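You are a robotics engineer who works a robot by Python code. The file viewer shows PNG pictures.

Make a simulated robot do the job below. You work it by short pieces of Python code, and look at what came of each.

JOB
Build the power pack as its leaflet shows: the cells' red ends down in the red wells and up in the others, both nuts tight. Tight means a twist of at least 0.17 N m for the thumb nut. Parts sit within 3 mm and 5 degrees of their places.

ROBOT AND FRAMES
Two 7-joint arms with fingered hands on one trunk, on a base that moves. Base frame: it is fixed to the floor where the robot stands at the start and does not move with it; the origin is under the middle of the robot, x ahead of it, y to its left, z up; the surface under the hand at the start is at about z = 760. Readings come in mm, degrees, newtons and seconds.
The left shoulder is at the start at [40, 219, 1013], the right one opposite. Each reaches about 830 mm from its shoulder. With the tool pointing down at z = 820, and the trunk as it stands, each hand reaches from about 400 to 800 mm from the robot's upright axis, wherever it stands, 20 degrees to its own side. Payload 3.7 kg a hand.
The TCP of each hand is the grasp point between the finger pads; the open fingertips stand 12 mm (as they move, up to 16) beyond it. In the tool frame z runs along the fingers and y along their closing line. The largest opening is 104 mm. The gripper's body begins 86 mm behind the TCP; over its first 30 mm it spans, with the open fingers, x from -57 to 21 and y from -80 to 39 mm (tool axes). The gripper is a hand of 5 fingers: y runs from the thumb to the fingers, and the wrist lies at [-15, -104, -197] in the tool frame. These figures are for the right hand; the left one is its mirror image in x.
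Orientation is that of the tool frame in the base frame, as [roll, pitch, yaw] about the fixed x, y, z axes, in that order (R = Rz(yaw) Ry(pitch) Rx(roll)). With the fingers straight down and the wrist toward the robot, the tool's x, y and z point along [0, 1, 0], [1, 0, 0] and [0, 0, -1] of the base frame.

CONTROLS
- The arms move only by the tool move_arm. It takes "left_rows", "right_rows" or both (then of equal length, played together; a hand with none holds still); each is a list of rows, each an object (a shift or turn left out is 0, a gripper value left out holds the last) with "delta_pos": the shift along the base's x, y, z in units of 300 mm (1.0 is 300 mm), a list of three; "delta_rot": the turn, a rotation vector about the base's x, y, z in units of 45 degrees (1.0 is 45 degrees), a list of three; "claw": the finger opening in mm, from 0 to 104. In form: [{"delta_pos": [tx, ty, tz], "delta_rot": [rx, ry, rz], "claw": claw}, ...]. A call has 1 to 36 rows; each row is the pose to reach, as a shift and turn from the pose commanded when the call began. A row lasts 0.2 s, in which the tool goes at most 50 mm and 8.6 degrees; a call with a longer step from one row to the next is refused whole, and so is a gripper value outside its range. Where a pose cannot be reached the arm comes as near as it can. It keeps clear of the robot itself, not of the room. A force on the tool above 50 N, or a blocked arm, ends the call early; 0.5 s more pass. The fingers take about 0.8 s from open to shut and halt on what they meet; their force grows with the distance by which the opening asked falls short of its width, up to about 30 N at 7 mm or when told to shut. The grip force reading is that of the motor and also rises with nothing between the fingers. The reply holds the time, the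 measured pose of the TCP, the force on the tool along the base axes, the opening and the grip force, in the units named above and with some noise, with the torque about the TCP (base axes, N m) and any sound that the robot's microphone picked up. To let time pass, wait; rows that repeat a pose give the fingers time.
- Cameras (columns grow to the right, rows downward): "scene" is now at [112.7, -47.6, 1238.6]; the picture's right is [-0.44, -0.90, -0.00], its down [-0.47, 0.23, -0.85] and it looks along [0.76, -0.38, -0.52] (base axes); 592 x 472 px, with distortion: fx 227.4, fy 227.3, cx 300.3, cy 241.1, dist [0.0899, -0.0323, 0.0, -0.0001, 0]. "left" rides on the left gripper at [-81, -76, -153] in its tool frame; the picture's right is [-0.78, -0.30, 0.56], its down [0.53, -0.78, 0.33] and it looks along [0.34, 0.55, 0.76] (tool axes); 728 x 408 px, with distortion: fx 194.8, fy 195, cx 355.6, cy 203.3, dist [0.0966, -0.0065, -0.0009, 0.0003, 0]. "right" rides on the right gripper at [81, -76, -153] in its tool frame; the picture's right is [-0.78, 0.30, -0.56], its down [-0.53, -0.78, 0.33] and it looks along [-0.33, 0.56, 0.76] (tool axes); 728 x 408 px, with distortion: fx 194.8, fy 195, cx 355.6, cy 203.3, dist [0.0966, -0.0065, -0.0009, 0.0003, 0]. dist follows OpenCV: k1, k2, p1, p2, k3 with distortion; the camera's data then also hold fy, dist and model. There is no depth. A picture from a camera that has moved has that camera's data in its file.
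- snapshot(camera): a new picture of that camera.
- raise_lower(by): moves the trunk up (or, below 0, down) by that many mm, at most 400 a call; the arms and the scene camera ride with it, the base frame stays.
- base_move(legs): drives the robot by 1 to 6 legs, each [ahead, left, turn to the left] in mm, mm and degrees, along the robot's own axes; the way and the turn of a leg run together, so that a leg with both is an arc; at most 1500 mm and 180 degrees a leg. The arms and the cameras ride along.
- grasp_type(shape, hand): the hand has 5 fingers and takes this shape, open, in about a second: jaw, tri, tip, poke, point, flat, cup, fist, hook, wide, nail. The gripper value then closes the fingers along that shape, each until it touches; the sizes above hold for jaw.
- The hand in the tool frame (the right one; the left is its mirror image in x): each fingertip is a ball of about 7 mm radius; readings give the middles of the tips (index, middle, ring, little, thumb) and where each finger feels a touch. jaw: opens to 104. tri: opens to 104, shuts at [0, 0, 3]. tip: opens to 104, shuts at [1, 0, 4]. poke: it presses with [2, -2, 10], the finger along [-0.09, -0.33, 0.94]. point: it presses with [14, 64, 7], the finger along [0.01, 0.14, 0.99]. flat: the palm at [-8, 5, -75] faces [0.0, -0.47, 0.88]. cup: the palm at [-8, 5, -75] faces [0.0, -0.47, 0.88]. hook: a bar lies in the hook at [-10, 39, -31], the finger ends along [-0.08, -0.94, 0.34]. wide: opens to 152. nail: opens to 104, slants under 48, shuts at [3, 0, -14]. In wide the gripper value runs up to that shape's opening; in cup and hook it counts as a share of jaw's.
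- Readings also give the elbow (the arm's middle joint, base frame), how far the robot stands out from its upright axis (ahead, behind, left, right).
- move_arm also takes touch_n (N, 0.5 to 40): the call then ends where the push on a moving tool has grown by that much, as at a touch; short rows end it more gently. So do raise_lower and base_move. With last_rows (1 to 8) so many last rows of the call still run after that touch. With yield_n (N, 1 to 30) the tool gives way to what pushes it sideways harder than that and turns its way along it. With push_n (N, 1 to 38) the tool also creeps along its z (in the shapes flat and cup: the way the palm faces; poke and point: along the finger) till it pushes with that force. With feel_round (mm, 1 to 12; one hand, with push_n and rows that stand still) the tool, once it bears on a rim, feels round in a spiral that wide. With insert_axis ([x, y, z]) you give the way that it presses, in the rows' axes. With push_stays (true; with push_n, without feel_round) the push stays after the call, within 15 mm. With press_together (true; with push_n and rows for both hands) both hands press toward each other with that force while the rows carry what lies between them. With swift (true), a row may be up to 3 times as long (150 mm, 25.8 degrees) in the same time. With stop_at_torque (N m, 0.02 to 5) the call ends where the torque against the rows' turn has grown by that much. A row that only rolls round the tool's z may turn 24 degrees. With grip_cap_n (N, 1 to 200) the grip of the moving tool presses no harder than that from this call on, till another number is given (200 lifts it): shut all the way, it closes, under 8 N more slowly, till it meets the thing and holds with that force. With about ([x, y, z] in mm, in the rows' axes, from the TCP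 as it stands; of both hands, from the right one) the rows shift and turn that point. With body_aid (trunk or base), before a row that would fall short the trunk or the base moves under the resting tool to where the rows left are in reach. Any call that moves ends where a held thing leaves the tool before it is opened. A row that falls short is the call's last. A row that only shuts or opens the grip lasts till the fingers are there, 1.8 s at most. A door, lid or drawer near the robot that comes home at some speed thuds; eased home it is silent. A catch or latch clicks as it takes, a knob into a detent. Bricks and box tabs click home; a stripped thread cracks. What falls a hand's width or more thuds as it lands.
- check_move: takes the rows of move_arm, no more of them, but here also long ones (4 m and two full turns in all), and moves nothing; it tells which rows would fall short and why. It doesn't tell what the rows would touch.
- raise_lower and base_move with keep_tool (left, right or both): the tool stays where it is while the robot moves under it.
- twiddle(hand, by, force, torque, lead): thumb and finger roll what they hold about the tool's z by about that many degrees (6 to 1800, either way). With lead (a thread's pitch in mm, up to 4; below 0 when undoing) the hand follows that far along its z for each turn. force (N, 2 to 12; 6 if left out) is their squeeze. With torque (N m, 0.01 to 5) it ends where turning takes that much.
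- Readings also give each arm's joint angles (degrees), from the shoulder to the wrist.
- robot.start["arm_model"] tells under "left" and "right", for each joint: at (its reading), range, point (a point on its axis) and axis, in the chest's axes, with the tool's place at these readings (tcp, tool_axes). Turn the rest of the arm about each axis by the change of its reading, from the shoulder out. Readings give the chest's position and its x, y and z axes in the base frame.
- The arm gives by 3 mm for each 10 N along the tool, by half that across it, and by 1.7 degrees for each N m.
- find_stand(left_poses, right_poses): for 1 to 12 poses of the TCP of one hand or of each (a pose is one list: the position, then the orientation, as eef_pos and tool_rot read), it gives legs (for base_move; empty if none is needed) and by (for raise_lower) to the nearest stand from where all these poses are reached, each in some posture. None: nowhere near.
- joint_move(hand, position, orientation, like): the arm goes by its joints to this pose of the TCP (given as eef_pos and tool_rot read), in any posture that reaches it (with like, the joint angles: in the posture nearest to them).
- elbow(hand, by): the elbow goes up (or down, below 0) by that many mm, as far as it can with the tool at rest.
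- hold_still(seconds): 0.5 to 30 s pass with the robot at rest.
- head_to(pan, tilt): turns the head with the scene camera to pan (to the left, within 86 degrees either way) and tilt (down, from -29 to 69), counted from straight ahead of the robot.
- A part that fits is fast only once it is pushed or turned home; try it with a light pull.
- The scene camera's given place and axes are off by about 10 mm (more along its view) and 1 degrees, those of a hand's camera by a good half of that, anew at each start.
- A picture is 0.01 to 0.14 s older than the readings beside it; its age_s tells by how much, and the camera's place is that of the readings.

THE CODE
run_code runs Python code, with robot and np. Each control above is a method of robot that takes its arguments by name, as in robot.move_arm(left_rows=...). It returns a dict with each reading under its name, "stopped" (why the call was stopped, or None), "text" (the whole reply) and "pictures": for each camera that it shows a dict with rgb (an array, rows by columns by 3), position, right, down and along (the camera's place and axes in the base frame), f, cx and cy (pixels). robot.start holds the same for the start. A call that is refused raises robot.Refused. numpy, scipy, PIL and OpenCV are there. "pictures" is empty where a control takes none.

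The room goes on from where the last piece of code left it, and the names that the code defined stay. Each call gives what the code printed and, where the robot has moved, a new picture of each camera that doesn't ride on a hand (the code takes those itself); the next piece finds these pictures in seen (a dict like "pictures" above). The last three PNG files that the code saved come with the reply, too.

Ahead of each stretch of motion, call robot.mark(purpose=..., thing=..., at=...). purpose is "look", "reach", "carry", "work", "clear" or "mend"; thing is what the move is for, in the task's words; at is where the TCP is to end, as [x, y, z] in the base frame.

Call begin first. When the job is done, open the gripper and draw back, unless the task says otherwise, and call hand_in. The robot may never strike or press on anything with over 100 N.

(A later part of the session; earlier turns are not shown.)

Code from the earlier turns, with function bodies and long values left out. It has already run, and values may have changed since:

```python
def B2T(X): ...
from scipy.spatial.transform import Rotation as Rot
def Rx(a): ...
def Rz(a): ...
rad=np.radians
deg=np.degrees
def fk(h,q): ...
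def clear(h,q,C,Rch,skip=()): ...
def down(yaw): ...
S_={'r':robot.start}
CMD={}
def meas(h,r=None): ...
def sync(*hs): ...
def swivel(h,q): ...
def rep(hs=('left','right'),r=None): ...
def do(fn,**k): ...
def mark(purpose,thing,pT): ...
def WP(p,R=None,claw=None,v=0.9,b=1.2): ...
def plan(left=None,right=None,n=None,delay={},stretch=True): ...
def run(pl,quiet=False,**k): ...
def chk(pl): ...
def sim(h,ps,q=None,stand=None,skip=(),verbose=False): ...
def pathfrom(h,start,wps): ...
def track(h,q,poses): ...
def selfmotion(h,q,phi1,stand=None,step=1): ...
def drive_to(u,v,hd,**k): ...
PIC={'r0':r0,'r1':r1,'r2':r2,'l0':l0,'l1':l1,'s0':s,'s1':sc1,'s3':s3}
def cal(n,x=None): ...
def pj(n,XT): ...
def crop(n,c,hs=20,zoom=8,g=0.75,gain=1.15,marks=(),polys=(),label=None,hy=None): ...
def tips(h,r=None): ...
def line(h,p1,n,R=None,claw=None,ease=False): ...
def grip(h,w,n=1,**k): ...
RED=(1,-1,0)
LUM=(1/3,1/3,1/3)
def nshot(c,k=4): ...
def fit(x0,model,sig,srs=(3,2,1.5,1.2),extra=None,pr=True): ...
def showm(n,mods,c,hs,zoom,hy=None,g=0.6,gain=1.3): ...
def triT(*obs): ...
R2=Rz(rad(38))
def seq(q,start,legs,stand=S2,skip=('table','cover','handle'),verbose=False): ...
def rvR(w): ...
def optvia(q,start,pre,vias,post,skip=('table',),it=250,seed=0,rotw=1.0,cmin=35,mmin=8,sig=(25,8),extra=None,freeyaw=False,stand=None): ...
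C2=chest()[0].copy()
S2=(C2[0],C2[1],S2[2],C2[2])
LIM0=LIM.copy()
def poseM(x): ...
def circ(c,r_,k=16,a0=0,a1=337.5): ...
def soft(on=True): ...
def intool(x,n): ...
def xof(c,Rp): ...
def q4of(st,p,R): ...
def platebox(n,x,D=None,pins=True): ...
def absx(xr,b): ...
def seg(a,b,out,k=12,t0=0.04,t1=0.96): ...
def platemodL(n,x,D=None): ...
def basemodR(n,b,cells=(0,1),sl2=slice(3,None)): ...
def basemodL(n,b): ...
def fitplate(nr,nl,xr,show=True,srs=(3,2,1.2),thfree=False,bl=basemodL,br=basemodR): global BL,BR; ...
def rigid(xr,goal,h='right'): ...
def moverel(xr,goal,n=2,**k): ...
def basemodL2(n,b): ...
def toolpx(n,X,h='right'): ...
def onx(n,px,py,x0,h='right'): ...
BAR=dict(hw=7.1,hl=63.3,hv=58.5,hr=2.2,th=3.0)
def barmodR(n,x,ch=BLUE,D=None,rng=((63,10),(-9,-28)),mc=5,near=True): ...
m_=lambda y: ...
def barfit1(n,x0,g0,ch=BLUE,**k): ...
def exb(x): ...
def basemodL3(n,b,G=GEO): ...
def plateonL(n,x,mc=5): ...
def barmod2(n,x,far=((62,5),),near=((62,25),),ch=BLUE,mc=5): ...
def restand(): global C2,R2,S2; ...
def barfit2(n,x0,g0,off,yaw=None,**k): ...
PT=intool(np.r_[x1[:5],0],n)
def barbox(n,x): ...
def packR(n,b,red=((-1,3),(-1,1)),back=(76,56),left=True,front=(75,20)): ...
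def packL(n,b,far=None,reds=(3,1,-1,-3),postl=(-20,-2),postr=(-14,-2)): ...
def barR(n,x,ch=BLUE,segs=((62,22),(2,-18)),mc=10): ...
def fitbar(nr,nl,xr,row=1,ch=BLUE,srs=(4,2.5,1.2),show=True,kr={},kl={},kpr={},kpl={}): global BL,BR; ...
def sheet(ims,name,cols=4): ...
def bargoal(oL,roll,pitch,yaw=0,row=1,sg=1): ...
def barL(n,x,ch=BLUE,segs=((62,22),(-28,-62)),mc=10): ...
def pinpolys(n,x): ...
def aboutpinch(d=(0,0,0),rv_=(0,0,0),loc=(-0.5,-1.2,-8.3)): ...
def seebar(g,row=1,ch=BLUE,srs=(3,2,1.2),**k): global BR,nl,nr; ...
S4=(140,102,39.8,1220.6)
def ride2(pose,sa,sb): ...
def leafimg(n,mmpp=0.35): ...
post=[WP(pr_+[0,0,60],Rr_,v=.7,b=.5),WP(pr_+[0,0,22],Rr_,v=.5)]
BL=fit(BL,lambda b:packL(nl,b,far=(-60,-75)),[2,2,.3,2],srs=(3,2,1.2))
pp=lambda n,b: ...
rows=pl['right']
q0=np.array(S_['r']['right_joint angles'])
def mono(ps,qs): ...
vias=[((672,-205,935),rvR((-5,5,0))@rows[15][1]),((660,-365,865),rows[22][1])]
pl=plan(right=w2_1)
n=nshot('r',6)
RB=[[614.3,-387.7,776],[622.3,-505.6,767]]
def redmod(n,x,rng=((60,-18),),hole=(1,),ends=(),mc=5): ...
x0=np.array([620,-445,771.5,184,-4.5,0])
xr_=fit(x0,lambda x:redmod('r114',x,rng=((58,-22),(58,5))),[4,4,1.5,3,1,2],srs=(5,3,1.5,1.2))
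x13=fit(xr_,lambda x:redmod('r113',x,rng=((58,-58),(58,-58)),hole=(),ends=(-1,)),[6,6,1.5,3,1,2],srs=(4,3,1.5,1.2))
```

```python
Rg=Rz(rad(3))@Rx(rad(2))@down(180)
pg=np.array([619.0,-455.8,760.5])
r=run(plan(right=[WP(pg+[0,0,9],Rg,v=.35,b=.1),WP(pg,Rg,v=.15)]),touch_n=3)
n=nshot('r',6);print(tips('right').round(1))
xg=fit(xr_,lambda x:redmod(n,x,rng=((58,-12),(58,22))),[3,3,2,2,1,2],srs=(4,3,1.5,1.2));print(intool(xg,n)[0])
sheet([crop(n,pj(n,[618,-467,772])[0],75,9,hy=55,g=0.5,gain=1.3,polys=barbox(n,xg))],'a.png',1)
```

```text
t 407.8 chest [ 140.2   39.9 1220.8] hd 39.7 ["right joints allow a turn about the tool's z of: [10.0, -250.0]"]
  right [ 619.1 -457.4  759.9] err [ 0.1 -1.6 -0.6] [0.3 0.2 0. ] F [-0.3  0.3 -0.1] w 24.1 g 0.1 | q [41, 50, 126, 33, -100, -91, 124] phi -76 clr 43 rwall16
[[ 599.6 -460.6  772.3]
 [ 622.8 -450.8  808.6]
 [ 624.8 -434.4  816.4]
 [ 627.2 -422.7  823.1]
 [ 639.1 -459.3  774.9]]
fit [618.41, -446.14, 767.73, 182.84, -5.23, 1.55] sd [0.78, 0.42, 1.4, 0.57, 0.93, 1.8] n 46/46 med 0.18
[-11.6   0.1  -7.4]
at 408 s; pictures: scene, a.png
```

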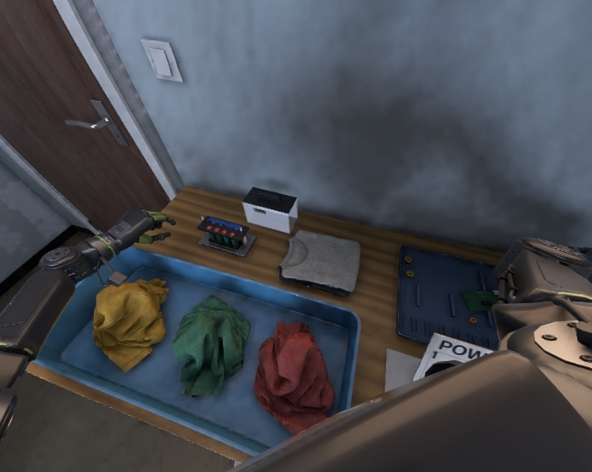

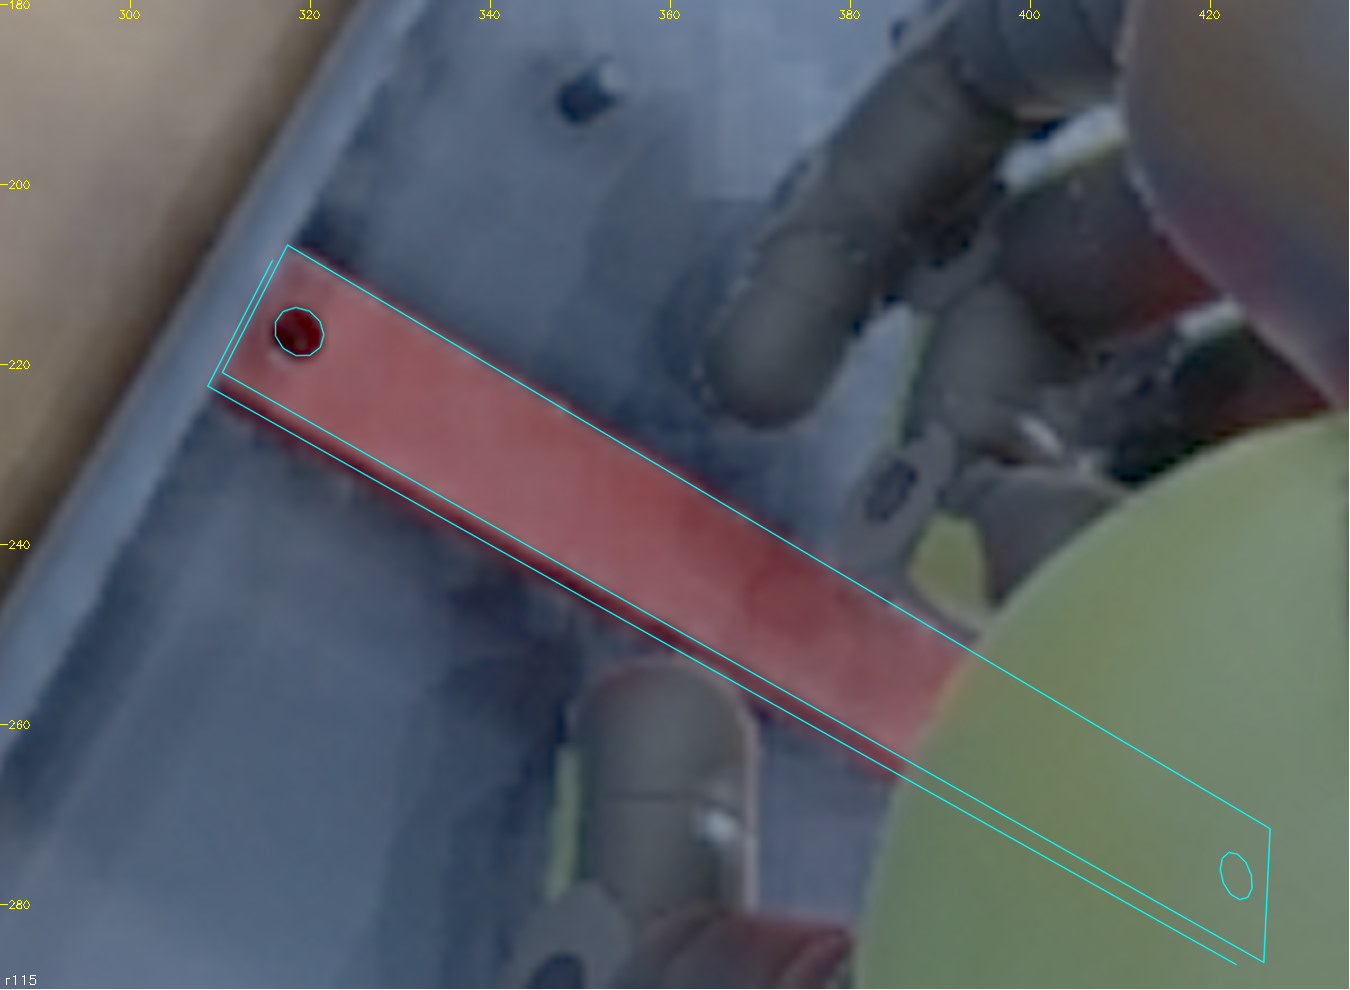

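```python
print(PT[0],Rot.from_matrix(PT[1]).as_euler('xyz',degrees=True))
for k in range(96,112):
    n_='r%d'%k;rd=PIC[n_]['read'];print(n_,meas('right',rd)[0].round(1),rd['right_width'],rd['right_grasp_force'],np.array(rd['right_fingertips'])[[0,4]].round(1).tolist())
hp=lambda n,x:pj(n,poseM(x)[0]+poseM(x)[1]@[0,57.6,0])[0]
print(triT(('r114',*hp('r114',xr_)),('r115',*hp('r115',xg))))
```

```text
[-10.9  -1.2  -8. ] [-174.4   -0.3   89.7]
r96 [ 765.9 -303.7  781.9] 20.3 0.1 [[7.9, 15.8, 3.7], [-1.2, -17.3, 2.0]]
r97 [ 754.8 -303.7  782.6] 22.0 0.0 [[9.2, 18.2, 3.6], [0.0, -19.3, 3.1]]
r98 [ 755.5 -304.2  780.3] 21.6 0.1 [[9.2, 18.2, 3.6], [-0.1, -18.3, 3.1]]
r99 [ 755.5 -304.   777.9] 9.1 7.1 [[8.7, 13.1, 3.8], [0.4, -12.4, 3.3]]
r100 [ 757.9 -299.3  800.7] 0.1 0.0 [[9.7, 7.5, 4.1], [-0.3, -7.2, 3.2]]
r101 [ 756.3 -301.7  773.9] 29.8 0.7 [[1.6, 19.9, -13.5], [1.1, -23.3, -15.1]]
r102 [ 762.6 -305.3  783.6] 8.0 5.9 [[3.3, 11.1, -13.0], [3.5, -14.2, -15.3]]
r103 [ 762.7 -278.8  816. ] 7.9 5.1 [[3.3, 11.1, -13.0], [2.1, -13.9, -14.9]]
r104 [ 763.9 -236.2  816.7] 7.9 5.9 [[3.3, 11.1, -13.0], [2.1, -13.9, -14.9]]
r105 [656.2 491.1 847.3] 7.9 6.2 [[4.2, 10.4, -13.2], [1.3, -14.3, -14.0]]
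r106 [653.1 494.5 840.3] 8.3 6.2 [[3.1, 11.4, -12.5], [2.5, -12.5, -15.3]]
r107 [650.4 492.2 841.4] 8.0 6.2 [[3.2, 10.6, -13.3], [2.1, -13.7, -15.0]]
r108 [651.8 491.9 841.1] 8.0 5.9 [[3.2, 10.6, -13.3], [2.1, -13.7, -15.0]]
r109 [651.5 492.5 835.3] 8.0 5.8 [[3.2, 10.6, -13.3], [2.1, -13.7, -15.0]]
r110 [651.9 493.3 833.1] 8.1 6.5 [[3.2, 10.6, -13.3], [2.1, -13.7, -15.0]]
r111 [652.6 493.3 832.3] 23.8 0.1 [[1.7, 19.6, -12.4], [2.3, -19.9, -15.2]]
(array([ 612.8, -498.2,  745.6]), [np.float64(0.9), np.float64(1.0)])
at 408 s; pictures: none, as the robot has not moved
```

```python
r=run(line('right',CMD['right'][0]+[-0.5,0,-2.2],1),touch_n=2.5)
if r['stopped']: print(r['stopped'])
grip('right',0,grip_cap_n=6)
print(S_['r']['right_fingertips'],[l for l in S_['r']['text'].split('\n') if 'touch' in l])
n=nshot('r',6)
xg2=fit(xg,lambda x:redmod(n,x,rng=((58,0),(58,22))),[3,3,2,2,3,4],srs=(4,3,1.5,1.2));print(intool(xg2,n)[0])
sheet([crop(n,pj(n,[618,-467,772])[0],75,9,hy=55,g=0.5,gain=1.3,polys=barbox(n,xg2))],'a.png',1)
```

```text
t 408.3 chest [ 140.2   40.  1220.8] hd 39.7 ["right joints allow a turn about the tool's z of: [10.0, -250.0]"]
  right [ 618.7 -456.4  757.9] err [ 0.2 -0.6 -0.4] [0.3 0.2 0.1] F [ 0.4 -1.3  0.2] w 24.1 g 0.0 | q [41, 50, 126, 32, -100, -91, 125] phi -76 clr 44 rwall16
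t 409.8 chest [ 140.1   40.1 1220.8] hd 39.7 ['left_mean force: [-0.05, -0.11, 0.06]', 'right_mean force: [0.05, 0.16, -0.01]', 'right_touch: [[3.8, 6.1, -13.0], -, -, -, [3.6, -8.8, -13.8]]', "right joints allow a turn about the tool's z of: [10.0, -250.0]"]
  right [ 618.7 -456.4  758.1] err [ 0.2 -0.6 -0.2] [0.3 0.2 0.1] F [ 0.3 -0.4 -0.2] w 8.1 g 5.6 | q [41, 50, 126, 33, -100, -91, 125] phi -76 clr 43 rwall16
[[4.4, 10.1, -12.8], [-8.7, -4.5, -52.4], [-25.6, -7.1, -60.8], [-35.5, -8.0, -65.5], [3.1, -13.5, -15.2]] ['right_touch: [[3.8, 6.1, -13.0], -, -, -, [3.6, -8.8, -13.8]]']
fit [615.58, -446.72, 767.04, 182.79, -5.91, 2.38] sd [0.87, 0.51, 1.6, 1.12, 2.01, 2.92] n 44/46 med 0.18
[-10.2   2.6  -8.5]
at 410 s; pictures: scene, a.png
```

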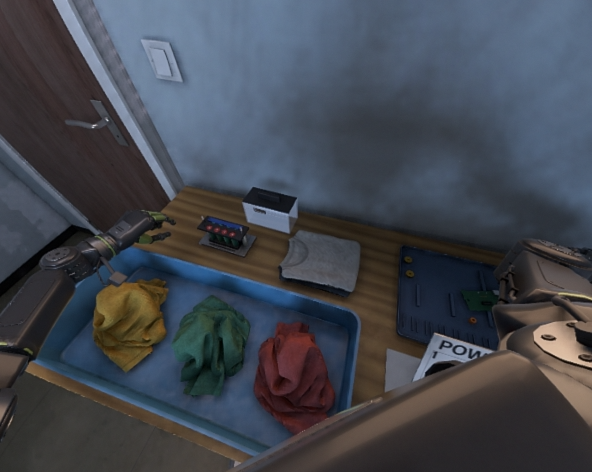

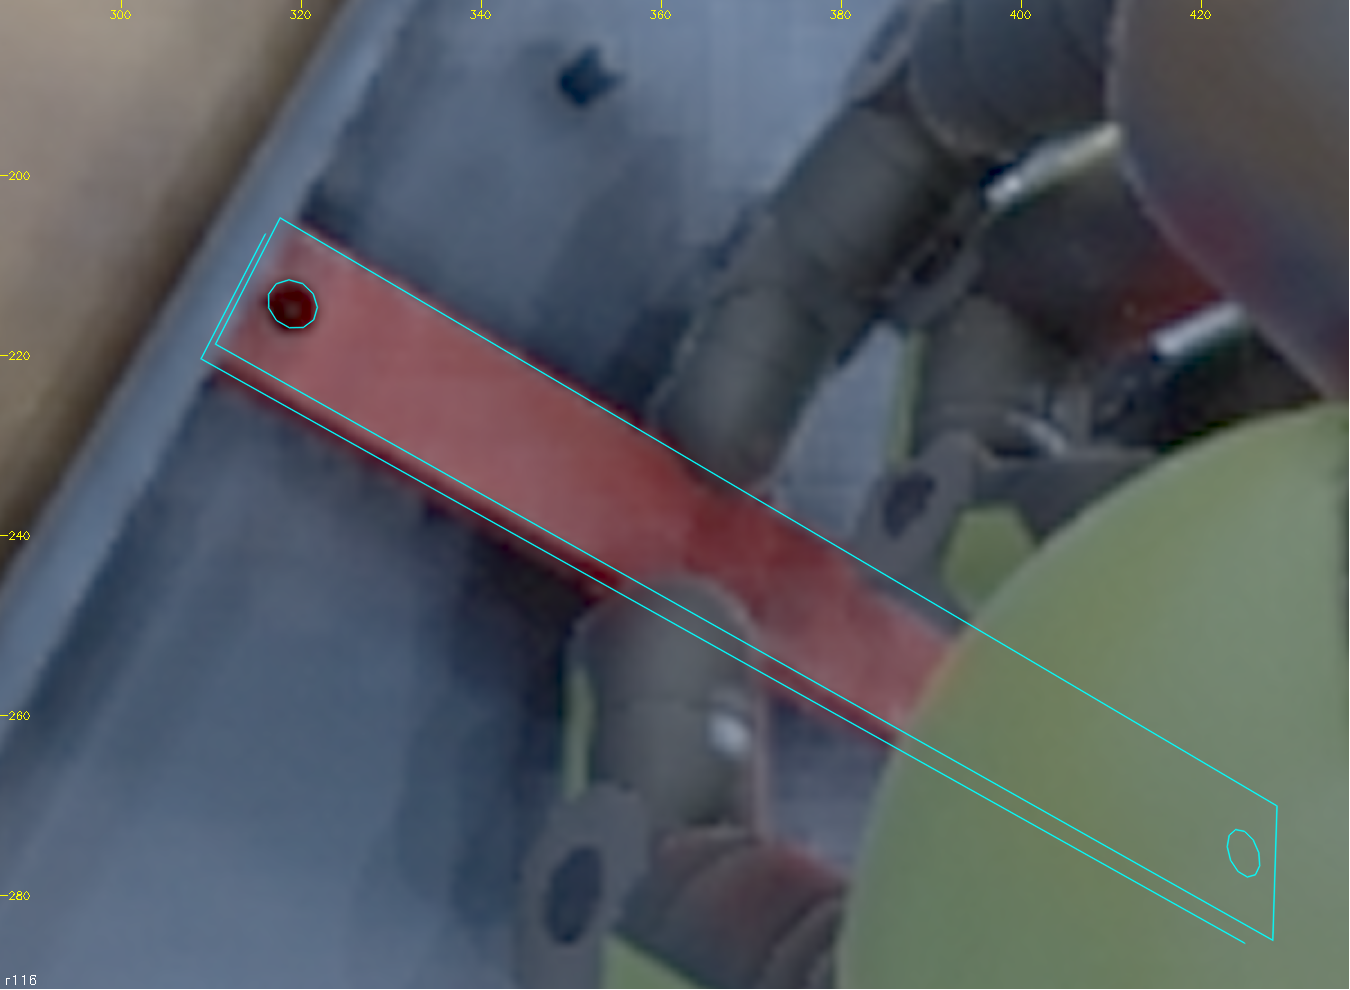

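```python
mark('carry','red bar',(622,493,833))
p0,R0g=CMD['right']
r=run({'right':[(p0+[0,d*0.1,d],R0g,None) for d in (4,11,20,30)]})
print(S_['r']['right_fingertips'],[l for l in S_['r']['text'].split('\n') if 'touch' in l])
n=nshot('r',6)
xh=fit(xg2+[3,-3,34,0,0,0],lambda x:redmod(n,x,rng=((58,0),(58,22))),[3,3,2,4,8,5],srs=(6,4,3,1.5,1.2));print(intool(xh,n)[0])
sheet([crop(n,pj(n,xh[:3]+[0,-20,0])[0],75,9,hy=55,g=0.5,gain=1.3,polys=barbox(n,xh))],'a.png',1)
```

```text
t 411.1 chest [ 140.2   40.3 1220.8] hd 39.7 ['right_touch: [[3.4, 6.1, -13.4], -, -, -, [3.1, -8.2, -12.9]]', "right joints allow a turn about the tool's z of: [20.0, -260.0]"]
  right [ 619.3 -453.6  788. ] err [ 0.8 -0.8 -0.3] [0.3 0.2 0.1] F [ 0.8 -1.6 -0.7] w 7.9 g 5.7 | q [48, 48, 120, 43, -101, -92, 118] phi -76 clr 47 rwall16
[[4.4, 10.1, -12.8], [-8.7, -1.6, -59.7], [-24.6, -4.2, -65.5], [-36.8, -6.5, -70.1], [3.1, -13.5, -15.2]] ['right_touch: [[3.4, 6.1, -13.4], -, -, -, [3.1, -8.2, -12.9]]']
fit [619.89, -451.69, 801.76, 183.83, 1.61, -1.28] sd [0.93, 0.88, 1.7, 1.77, 3.23, 3.99] n 35/46 med 0.06
[ -2.4  -0.7 -13.7]
at 411 s; pictures: scene, a.png
```

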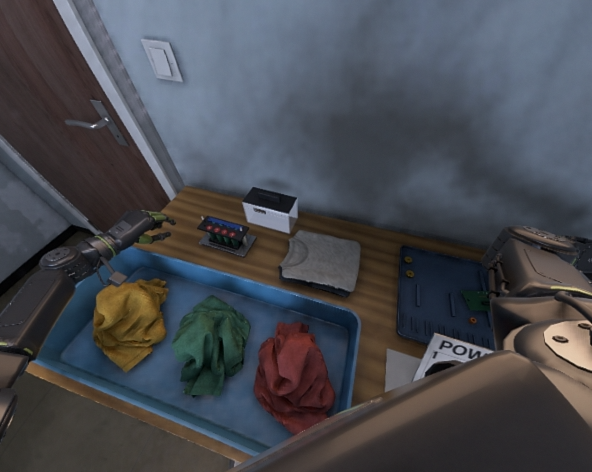

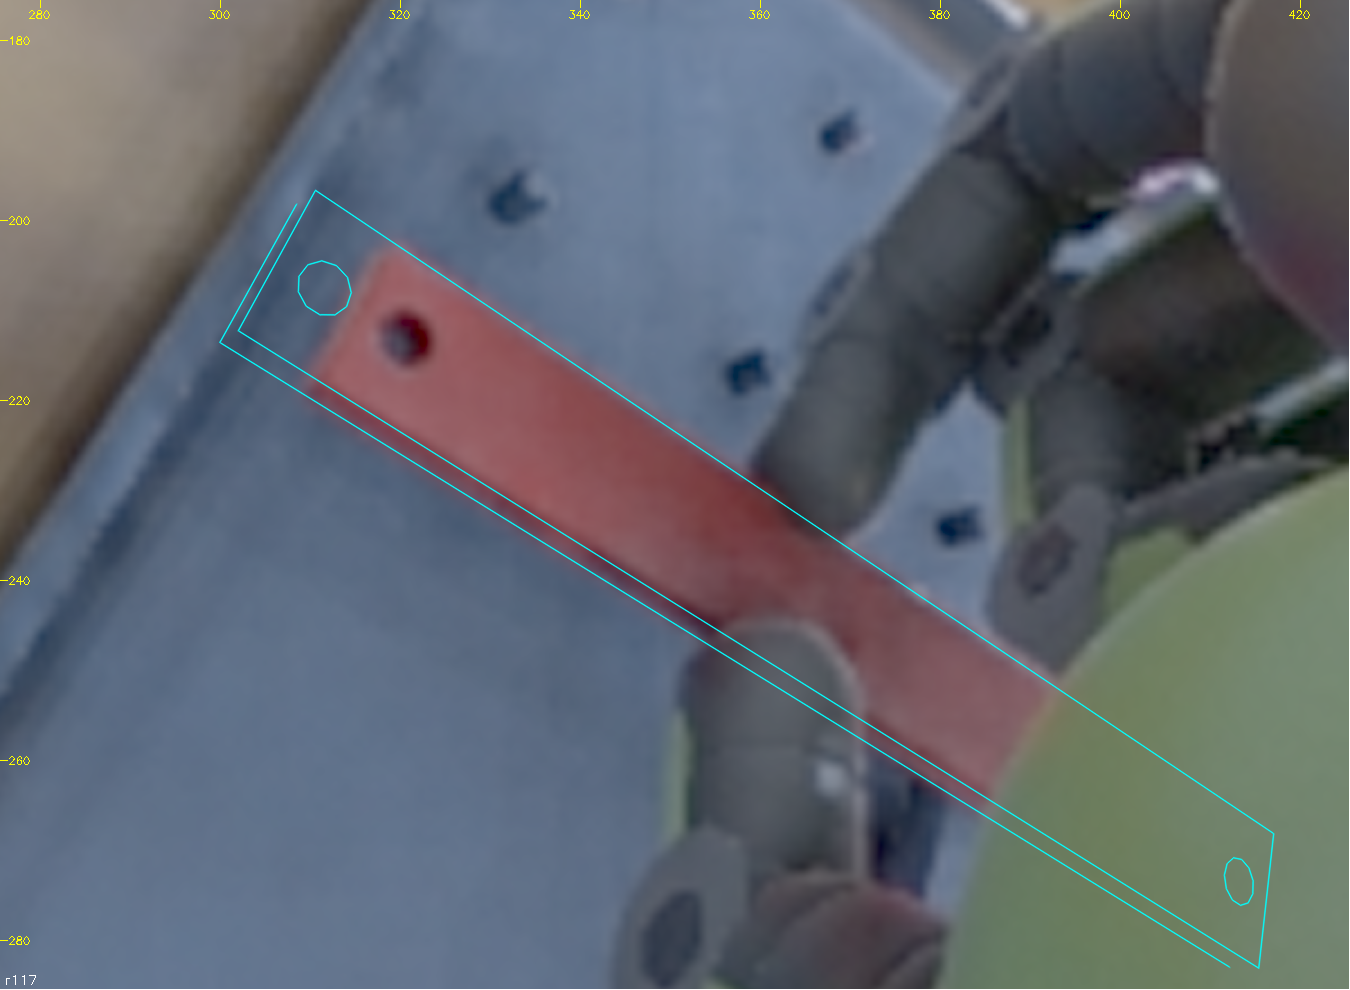

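```python
def touches(h='right',r=None):
    r=r or S_['r'];l=[l for l in r['text'].split('\n') if l.startswith(h+'_touch')]
    if not l: return []
    return [np.array(eval(m_)) for m_ in __import__('re').findall(r'\[[-\d., ]+\]',l[0].split(':',1)[1].strip()[1:])]
def heldfit(n,x0,off=None,rng=((58,5),(58,22)),srs=(5,3,1.5,1.2)):
    p,R=meas('right',PIC[n]['read']);g0=p+R@np.mean(touches(r=PIC[n]['read']),axis=0)
    def ex(x):
        c,Rq=poseM(x);d=Rq.T@(g0-c);return [d[0]/0.7,(d[2]+1.8)/0.7]+([(d[1]-off)/1.0] if off is not None else [])
    x=fit(x0,lambda x:redmod(n,x,rng=rng,ends=(1,)),[4,4,4,5,10,6],srs=srs,extra=ex);c,Rq=poseM(x);print('pinch in bar',Rq.T@(g0-c),'centre in tool',intool(x,n)[0]);return x
xg3=heldfit('r116',xg2+[3,-4,6,0,0,0],rng=((58,5),(58,22)))
p,R=meas('right');x0=xg3+np.r_[p-meas('right',PIC['r116']['read'])[0],0,14,0]
xh=heldfit('r117',x0,off=10)
sheet([crop(n,pj(n,x[:3]+[0,-20,0])[0],65,9,hy=45,g=0.5,gain=1.3,polys=barbox(n,x)) for n,x in (('r116',xg3),('r117',xh))],'a.png',1)
```

```text
fit [619.53, -447.53, 774.96, 179.73, -8.94, 10.28] sd [0.54, 0.22, 0.87, 1.69, 2.59, 2.13] n 48/53 med 0.16
pinch in bar [-0.2 13.4 -1.6] centre in tool [ -9.5  -1.3 -16.5]
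fit [620.99, -446.93, 801.05, 179.62, 8.48, 16.54] sd [0.75, 0.84, 0.78, 2.29, 2.37, 4.52] n 11/53 med 0.27
pinch in bar [ 0.4 10.3 -1.5] centre in tool [ -7.1  -2.  -12.8]
at 411 s; pictures: a.png
```

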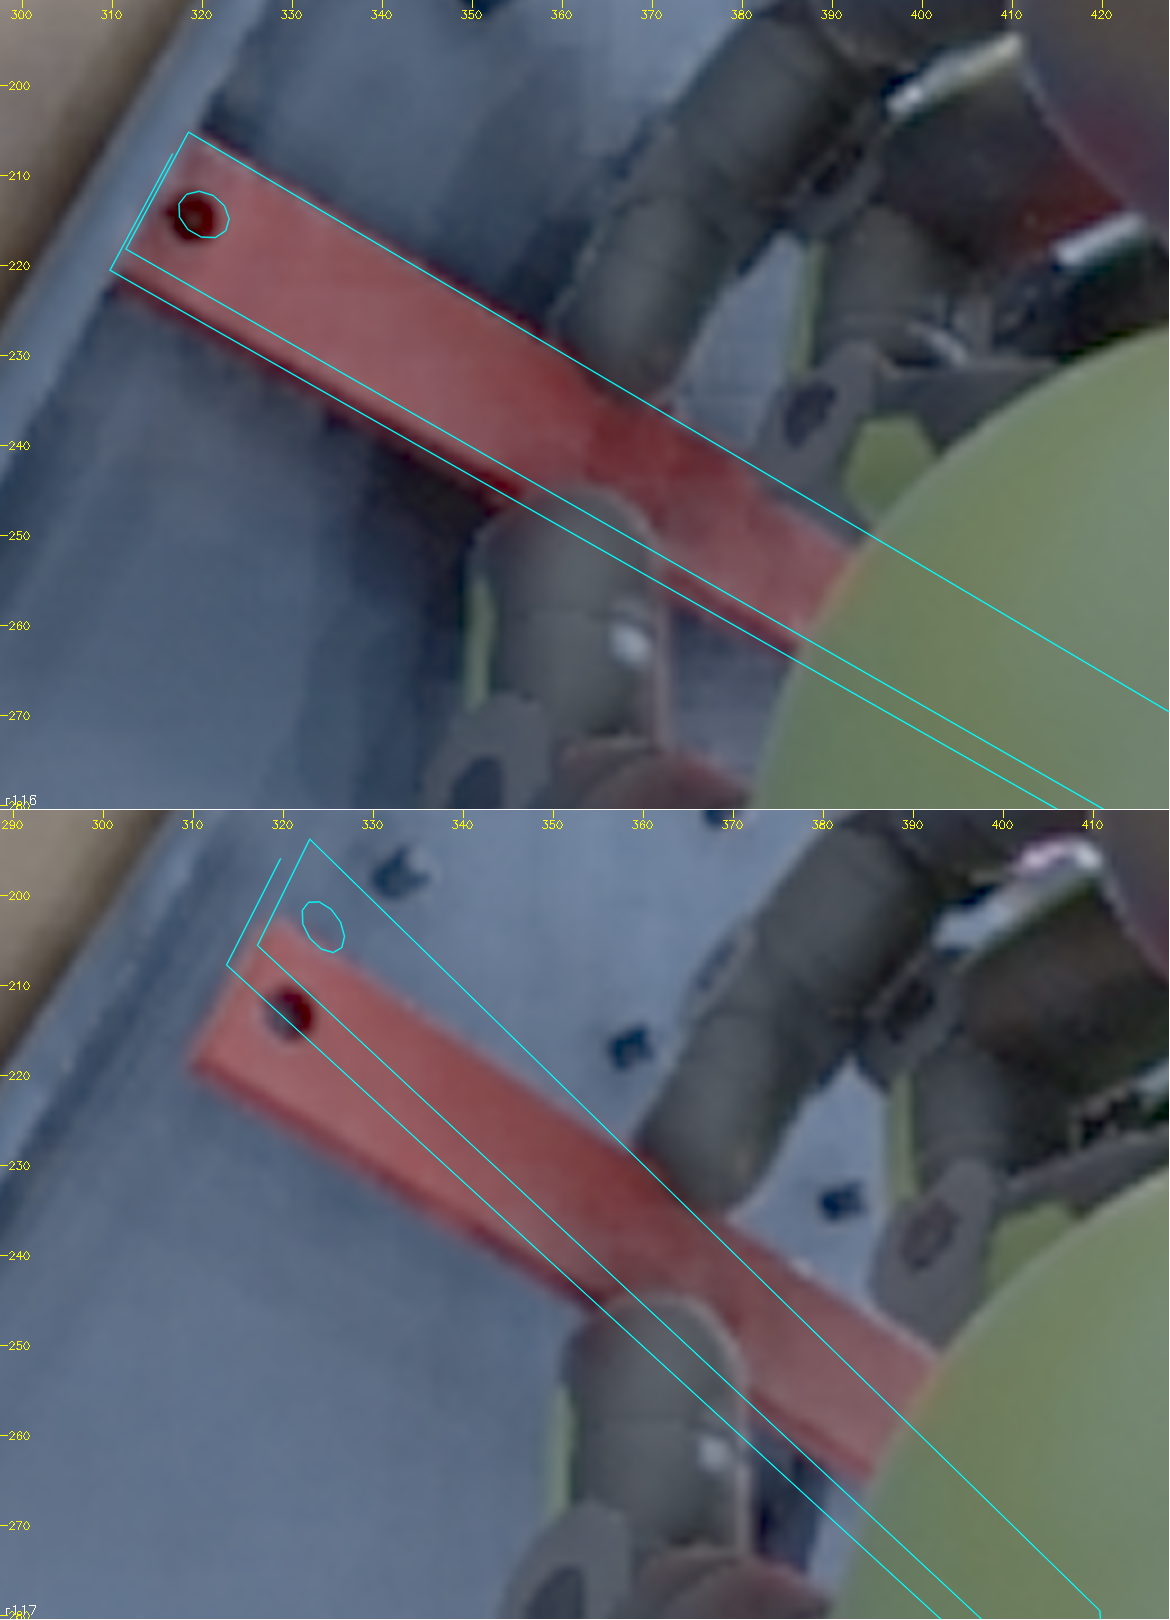

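```python
restand();q0=np.array(S_['r']['right_joint angles'])
print([ '%.0f %s%d'%clear('right',q0,C2+[0,d,0],R2,('table',)) for d in (0,20,40,60)])
st4=ride2(CMD['right'],S2,S4);print(st4[0])
Rpl=down(-1)@np.eye(3);ppl=np.array([621,493,850.])
soft(False)
vias=[((655,-260,880),down(-150)),((690,-100,935),down(-105)),((735,130,965),down(-40)),((640,400,925),down(-5))]
post2=[WP(ppl+[0,0,25],Rpl,v=.6,b=.4),WP(ppl,Rpl,v=.35)]
def tiltpen(ps,qs): return 0.15*np.maximum(0,np.array([deg(np.arccos(-a[1][2,2])) for a in ps])-12).max()
wb=optvia(q0,st4,[],vias,post2,skip=('table',),it=400,stand=S4,cmin=35,mmin=0,extra=tiltpen,freeyaw=True)
seq(q0,st4,[('back',wb)],stand=S4,skip=('table',),verbose=2)
soft(True);seq(q0,st4,[('back',wb)],stand=S4,skip=('table',));
```

```text
['47 rwall16', '64 leaf2', '64 leaf2', '64 leaf2']
[ 619.3 -390.2  788.1]
cost nan rows 30 clr 23 m 9 err 16.6 dq 11 ([76, -23, 100, 11, -110, -65, 53], -105) [[655, -260, 880, 0, 0, 0], [690, -100, 935, 0, 0, 0], [735, 130, 965, 0, 0, 0], [640, 400, 925, 0, 0, 0]]
back        0 [ 621.9 -380.6  794.9] [  51   45  118   49 -101  -91  115] phi -77 66 leaf2 err 0.0
    2 [ 638.3 -320.8  837.1] [  62   29  107   71 -104  -87  100] phi -78 88 leaf2 err 0.0
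    4 [ 656.1 -253.3  879.7] [  68   14   99   87 -106  -83   88] phi -78 88 wall16 err 0.1
    6 [ 668.7 -197.4  901.5] [  71    1   95   95 -107  -79   79] phi -79 72 wall16 err 0.0
    8 [ 680.5 -143.5  920. ] [  73   -9   92  101 -107  -74   70] phi -80 65 wall16 err 0.0
    10 [691.9 -89.7 935.3] [  75  -19   89  105 -107  -70   62] phi -82 65 wall16 err 0.0
    12 [702.5 -36.  943.3] [  79  -23   91  103 -108  -70   53] phi -86 54 wall16 err 9.0
    14 [713.   17.6 950.3] [  82  -23   91   97 -108  -73   42] phi -87 40 wall16 err 24.6
    16 [723.5  71.3 957.3] [  85  -23   92   89 -108  -78   40] phi -90 27 wall16 err 34.7
    18 [728.7 131.4 961.8] [  87  -23   93   78 -110  -82   38] phi -92 23 wall16 err 43.0
    20 [705.2 214.7 952.5] [  87  -23   96   63 -110  -87   30] phi -95 52 wall16 err 53.6
    22 [676.2 297.  940.3] [  86  -23   99   44 -110  -91   37] phi -98 90 wall12 err 55.8
    24 [647.9 379.3 926.5] [  84  -23   99   26 -111  -90   47] phi -100 98 handle15 err 49.5
    26 [629.5 451.4 897.4] [  82  -23  102   17 -108  -78   49] phi -104 77 pack15 err 43.5
    28 [621.1 492.4 862. ] [  77  -23  101   12 -109  -66   52] phi -105 43 pack15 err 36.7
 sim right 30 rows: clr 23 wall16 @18 lim 0@13 err 56.2 dq 11 end [76, -23, 100, 11, -110, -65, 53] phi -105
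back     sim right 30 rows: clr 31 bin5 @21 lim 1@29 err 1.7 dq 24 end [54, -15, -40, 40, -12, -84, 79] phi 25
at 411 s; pictures: none, as the robot has not moved
```

```python
def optvia2(q,start,pre,vias,post,skip=('table',),it=250,seed=0,rotw=1.0,cmin=35,mmin=3,sig=(25,8),extra=None,stand=None,tiltmax=14):
    st=stand or S2;rng=np.random.default_rng(seed);x=np.array([list(v[0])+[0,0,0] for v in vias],float)
    C=np.array([st[0],st[1],st[3]],float);Rch=Rz(rad(st[2]))
    def mk(x): return pre+[WP(a[:3],rvR(a[3:])@v[1],v[2] if len(v)>2 else None) for a,v in zip(x,vias)]+post
    def ev(x):
        ps=pathfrom('right',start,mk(x));poses=[(Rch.T@(a[0]-C),Rch.T@a[1]) for a in ps];P_=np.array([a[0] for a in ps]);L=np.linalg.norm(np.diff(P_,axis=0),axis=1).sum()/45
        tl=np.array([deg(np.arccos(np.clip(-a[1][2,2],-1,1))) for a in ps])
        c=L+0.3*len(ps)+rotw*0.02*np.linalg.norm(x[:,3:5],axis=1).sum()+np.maximum(0,P_[:,0]-805).max()*0.5+0.3*np.maximum(0,tl-tiltmax).max();info=[len(ps)]
        for s_ in (False,True):
            soft(s_);qs=np.array(track('right',q,poses))
            cs=np.array([clear('right',a,C,Rch,skip)[0] for a in qs]);mm=np.minimum(qs-LIM0[:,0],LIM0[:,1]-qs)
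            er=max(np.linalg.norm(fk('right',a)[0]-b[0]) for a,b in zip(qs,poses));dq=np.abs(np.diff(np.r_[[q],qs],axis=0)).max(1)
            c+=0.5*(np.maximum(0,cmin-cs).max()*0.6+np.maximum(0,mmin-mm).max()*0.5+er*0.5+np.maximum(0,dq-16).sum()*0.3)
            if extra: c+=0.5*extra(ps,qs)
            info.append('clr %.0f m %.0f err %.1f dq %.0f phi %.0f'%(cs.min(),mm.min(),er,dq.max(),swivel('right',qs[-1])))
        return c,info
    cb,info=ev(x);s=1.0
    for i in range(it):
        y=x+rng.normal(size=x.shape)*np.r_[[sig[0]]*3,[sig[1]]*3]*s*(rng.random(x.shape)<0.5)
        c,inf=ev(y)
        if c<cb: x,cb,info=y,c,inf;s=min(2,s*1.3)
        else: s=max(0.25,s*0.96)
    print('cost %.1f'%cb,info,np.round(x).astype(int).tolist());soft(True)
    return mk(x)
def both(q,start,legs,stand=None,skip=('table',),verbose=False):
    o=[]
    for s_ in (False,True): soft(s_);o.append(seq(q,start,legs,stand or S2,skip,verbose))
    return o
import time;t0=time.time()
vias=[((660,-260,880),down(-150)),((700,-100,935),down(-105)),((735,130,965),down(-40)),((640,400,925),down(-5))]
wb=optvia2(q0,st4,[],vias,post2,it=250,stand=S4);print(time.time()-t0)
qe=selfmotion('right',q0,-55)[-1];print(np.round(qe),clear('right',qe,np.array([140,102,1220.6]),R2,('table',)))
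wb2=optvia2(qe,st4,[],vias,post2,it=250,stand=S4)
```

```text
cost 38.5 [31, 'clr 33 m 0 err 14.4 dq 12 phi -102', 'clr 38 m 6 err 2.0 dq 24 phi 21'] [[645, -316, 871, 12, 0, -19], [720, -77, 912, 1, 0, 10], [712, 140, 970, 6, 14, 7], [636, 452, 903, 0, -7, -3]]
36.91633105278015
[  38.   45.  107.   43.  -81. -100.  118.] (np.float64(43.63211980564927), 'leaf', 2)
cost 31.2 [30, 'clr 38 m 1 err 0.1 dq 11 phi 4', 'clr 37 m 8 err 0.1 dq 11 phi 25'] [[656, -234, 872, 2, 0, -2], [692, -100, 924, -1, 1, -4], [747, 129, 979, 0, 0, -1], [646, 412, 916, -2, 0, 6]]
at 411 s; pictures: none, as the robot has not moved
```

```python
r=drive_to(139,100,39.8);restand();rep(('right',))
q0=np.array(S_['r']['right_joint angles']);qs_=selfmotion('right',q0,-54)
dz=fk('right',qs_[-1])[3][2]-fk('right',q0)[3][2];print(dz,min(clear('right',q,C2,R2,('table',))[0] for q in qs_))
r=do('elbow',hand='right',by=float(dz));sync('right');rep(('right',))
both(S_['r']['right_joint angles'],CMD['right'],[('back',wb2)],verbose=3);chk(plan(right=wb2))
```

```text
t 412.7 chest [ 145.8  100.1 1221.8] hd 39.7 ['right_touch: [[3.3, 5.8, -13.3], -, -, -, [3.8, -7.5, -13.6]]']
  right [ 626.2 -391.6  788.5] err [0. 0. 0.] [0. 0. 0.] F [ 0.3  0.1 -0.1] w 7.9 g 5.9 | q [48, 48, 120, 43, -101, -92, 119] phi -77 clr 67 leaf2
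-29.970148207077955 46.624483925378115
t 413.5 chest [ 145.2   99.7 1220.7] hd 39.7 ['right_touch: [[3.4, 6.4, -12.6], -, -, -, [2.8, -7.8, -13.1]]']
  right [ 625.8 -394.4  787.6] err [0. 0. 0.] [0. 0. 0.] F [-0.9 -0.3 -0.2] w 7.9 g 5.9 | q [39, 45, 109, 43, -83, -100, 119] phi -57 clr 47 leaf2
back        0 [ 627.9 -383.5  793.3] [  40   42  107   47  -83 -100  116] phi -57 48 leaf2 err 0.0
    3 [ 647.7 -277.2  849. ] [  51   19   92   80  -88 -101   95] phi -57 68 leaf2 err 0.0
    6 [ 669.2 -184.3  891. ] [ 54   1  80  94 -92 -98  80] phi -57 71 wall16 err 0.0
    9 [ 688.7 -112.1  918.6] [ 54 -12  70 101 -94 -93  68] phi -57 57 wall16 err 0.0
    12 [707.7 -35.1 939.5] [ 51 -21  58 105 -90 -92  55] phi -52 62 wall16 err 0.0
    15 [726.6  43.4 958.5] [ 43 -21  40 105 -78 -97  44] phi -40 70 bin5 err 0.0
    18 [740.8 126.6 974.1] [ 41 -22  29 103 -68 -97  34] phi -34 67 bin5 err 0.0
    21 [703.8 249.7 952.1] [ 35 -22   9  96 -57 -99  38] phi -24 47 bin5 err 0.0
    24 [659.4 373.5 924.4] [ 36 -22  -6  81 -46 -96  44] phi -14 53 bin5 err 0.0
    27 [626.2 475.9 883.6] [ 47 -22 -18  52 -35 -88  65] phi -1 72 pack15 err 0.0
 sim right 30 rows: clr 38 pack15 @29 lim 1@29 err 0.1 dq 12 end [50, -22, -22, 40, -31, -82, 73] phi 4
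back        0 [ 627.9 -383.5  793.3] [  40   42  107   47  -83 -100  116] phi -57 48 leaf2 err 0.0
    3 [ 647.7 -277.2  849. ] [  51   19   92   80  -88 -101   95] phi -57 68 leaf2 err 0.0
    6 [ 669.2 -184.3  891. ] [ 54   1  80  94 -92 -98  80] phi -57 71 wall16 err 0.0
    9 [ 688.7 -112.1  918.6] [ 54 -12  70 101 -94 -93  68] phi -57 57 wall16 err 0.0
    12 [707.7 -35.1 939.5] [  43  -15   47  105  -82 -102   56] phi -40 61 bin5 err 0.0
    15 [726.6  43.4 958.5] [  38  -15   31  105  -72 -105   46] phi -30 46 bin5 err 0.0
    18 [740.8 126.6 974.1] [  38  -15   22  103  -62 -104   37] phi -25 49 bin5 err 0.0
    21 [703.8 249.7 952.1] [  34  -15    3   96  -51 -105   42] phi -15 37 bin5 err 0.0
    24 [659.4 373.5 924.4] [  37  -15  -13   81  -38 -100   49] phi -4 48 bin5 err 0.0
    27 [626.2 475.9 883.6] [ 50 -15 -32  52 -21 -91  71] phi 15 72 pack15 err 0.0
 sim right 30 rows: clr 37 bin5 @21 lim 1@29 err 0.1 dq 12 end [54, -15, -43, 40, -10, -85, 81] phi 28
30 rows; every row is in reach
at 414 s; pictures: scene
```

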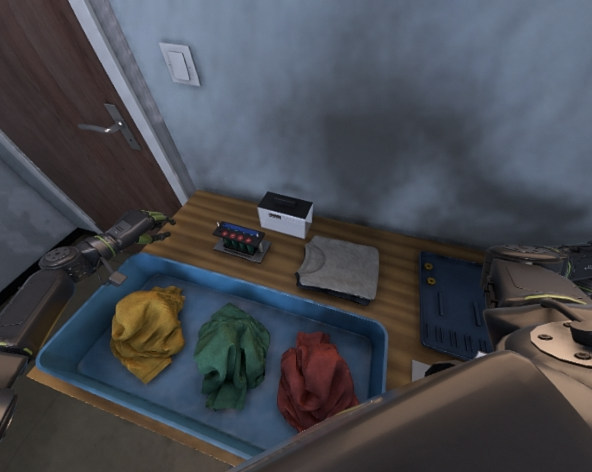

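```python
nl=nshot('l',6);BL=fit(BL,lambda b:packL(nl,b,far=(-60,-75)),[6,6,.5,3],srs=(8,5,3,2,1.2))
sheet([showm(nl,packL(nl,BL,far=(-60,-75)),pj(nl,[636,478,842])[0],90,7,hy=80,g=0.55)],'b.png',1)
wb2[-2]['p']=np.array([622.5,490,872.]);wb2[-1]['p']=np.array([622.5,490,846.])
pl=plan(right=wb2);rows=pl['right']
r=run({'right':rows[:19]});print(touches())
sim('right',rows[19:],skip=('table',),verbose=3);
```

```text
fit [637.29, 480.95, -0.61, -1.54] sd [0.5, 0.28, 0.18, 0.23] n 135/155 med 0.25
t 418.3 chest [ 145.6  102.6 1221.5] hd 39.7 ['right_touch: [[2.9, 4.4, -10.6], -, -, -, [-0.9, -7.6, -7.3]]', "right joints allow a turn about the tool's z of: [130.0, -270.0]"]
  right [737.8 128.4 975.5] err [-3.   1.9  1.4] [ 0.1 -0.   0. ] F [-0.  -0.1 -0.1] w 5.2 g 6.3 | q [35, -3, 10, 103, -50, -115, 44] phi -9 clr 31 bin5
[array([  2.9,   4.4, -10.6]), array([-0.9, -7.6, -7.3])]
    0 [732.9 166.8 970.2] [  36  -11   11  102  -53 -108   40] phi -15 36 bin5 err 0.0
    3 [689.  290.8 942.9] [  34  -14   -4   93  -45 -105   45] phi -9 35 bin5 err 0.0
    6 [645.6 413.9 911.6] [ 40 -15 -20  73 -32 -98  55] phi 2 58 bin5 err 0.0
    9 [622.6 489.5 858.4] [ 53 -15 -40  45 -13 -87  78] phi 24 46 pack15 err 0.0
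 sim right 11 rows: clr 34 bin5 @2 lim 0@0 err 0.0 dq 10 end [53, -15, -40, 42, -13, -85, 79] phi 24
at 418 s; pictures: scene, b.png
```

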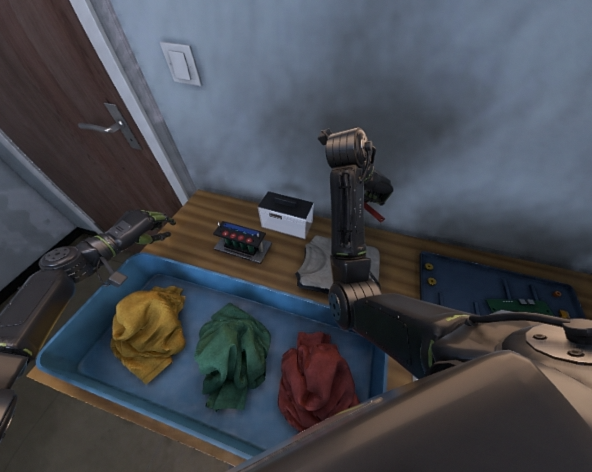

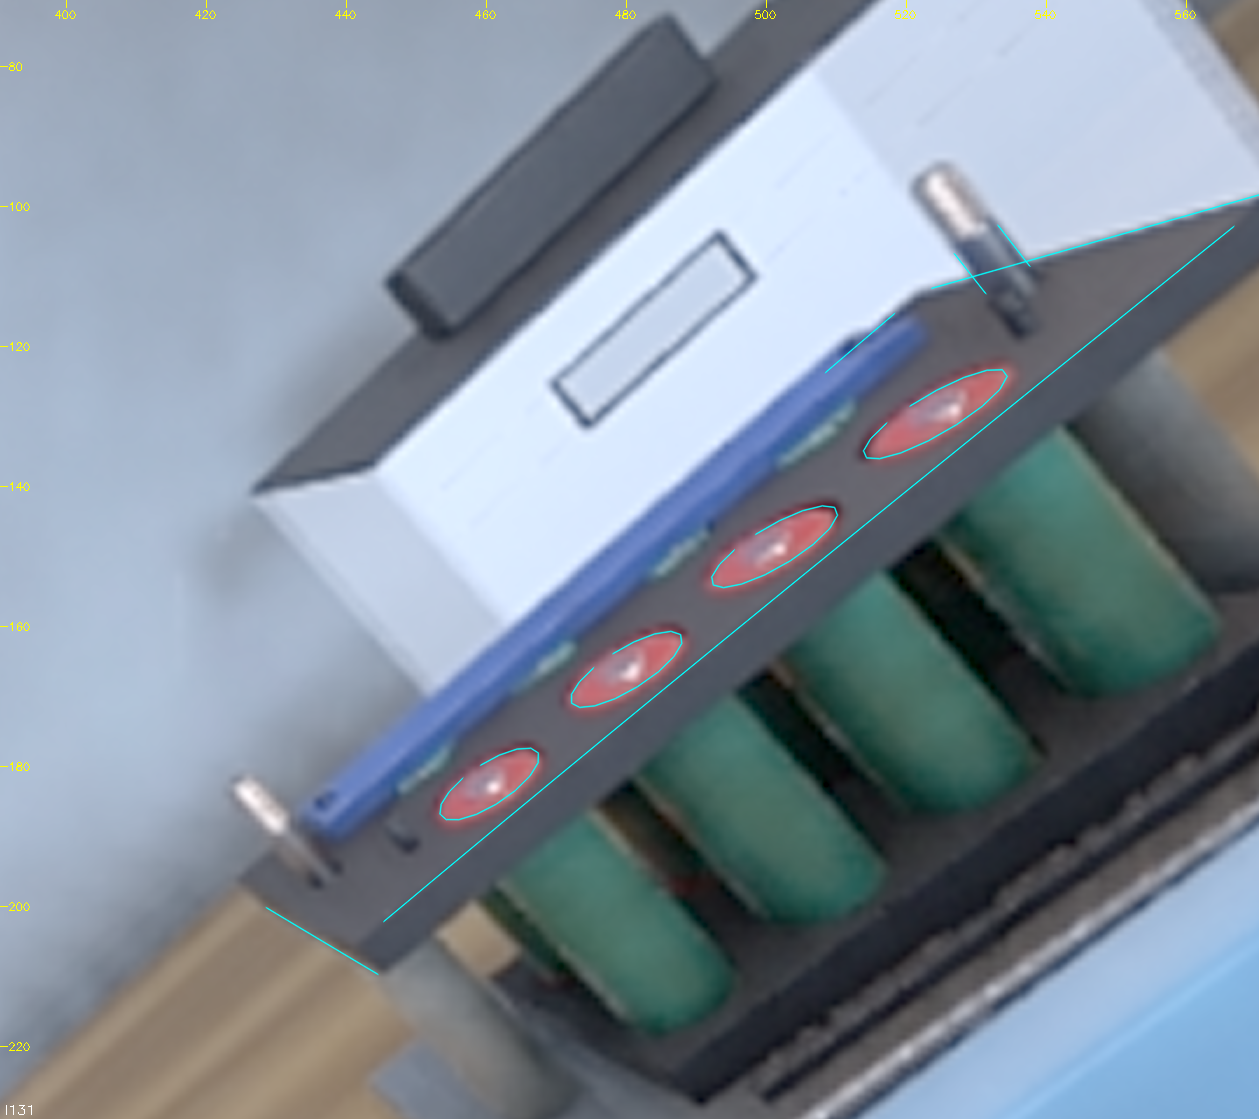

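```python
n=nshot('r',6);ns=nshot('s',6);nl=nshot('l',6);print(S_['r']['right_fingertips'])
p,R=meas('right')
sheet([crop(n,(365,240),75,8,hy=55,g=0.55,gain=1.3),crop(ns,pj(ns,p)[0],40,15,hy=29,g=0.55),crop(nl,pj(nl,p)[0],40,15,hy=29,g=0.55)],'a.png',2)
```

```text
[[3.1, 8.9, -12.8], [-8.7, -1.6, -59.7], [-24.6, -4.2, -65.5], [-36.8, -6.5, -70.1], [1.9, -13.4, -14.9]]
at 418 s; pictures: a.png
```

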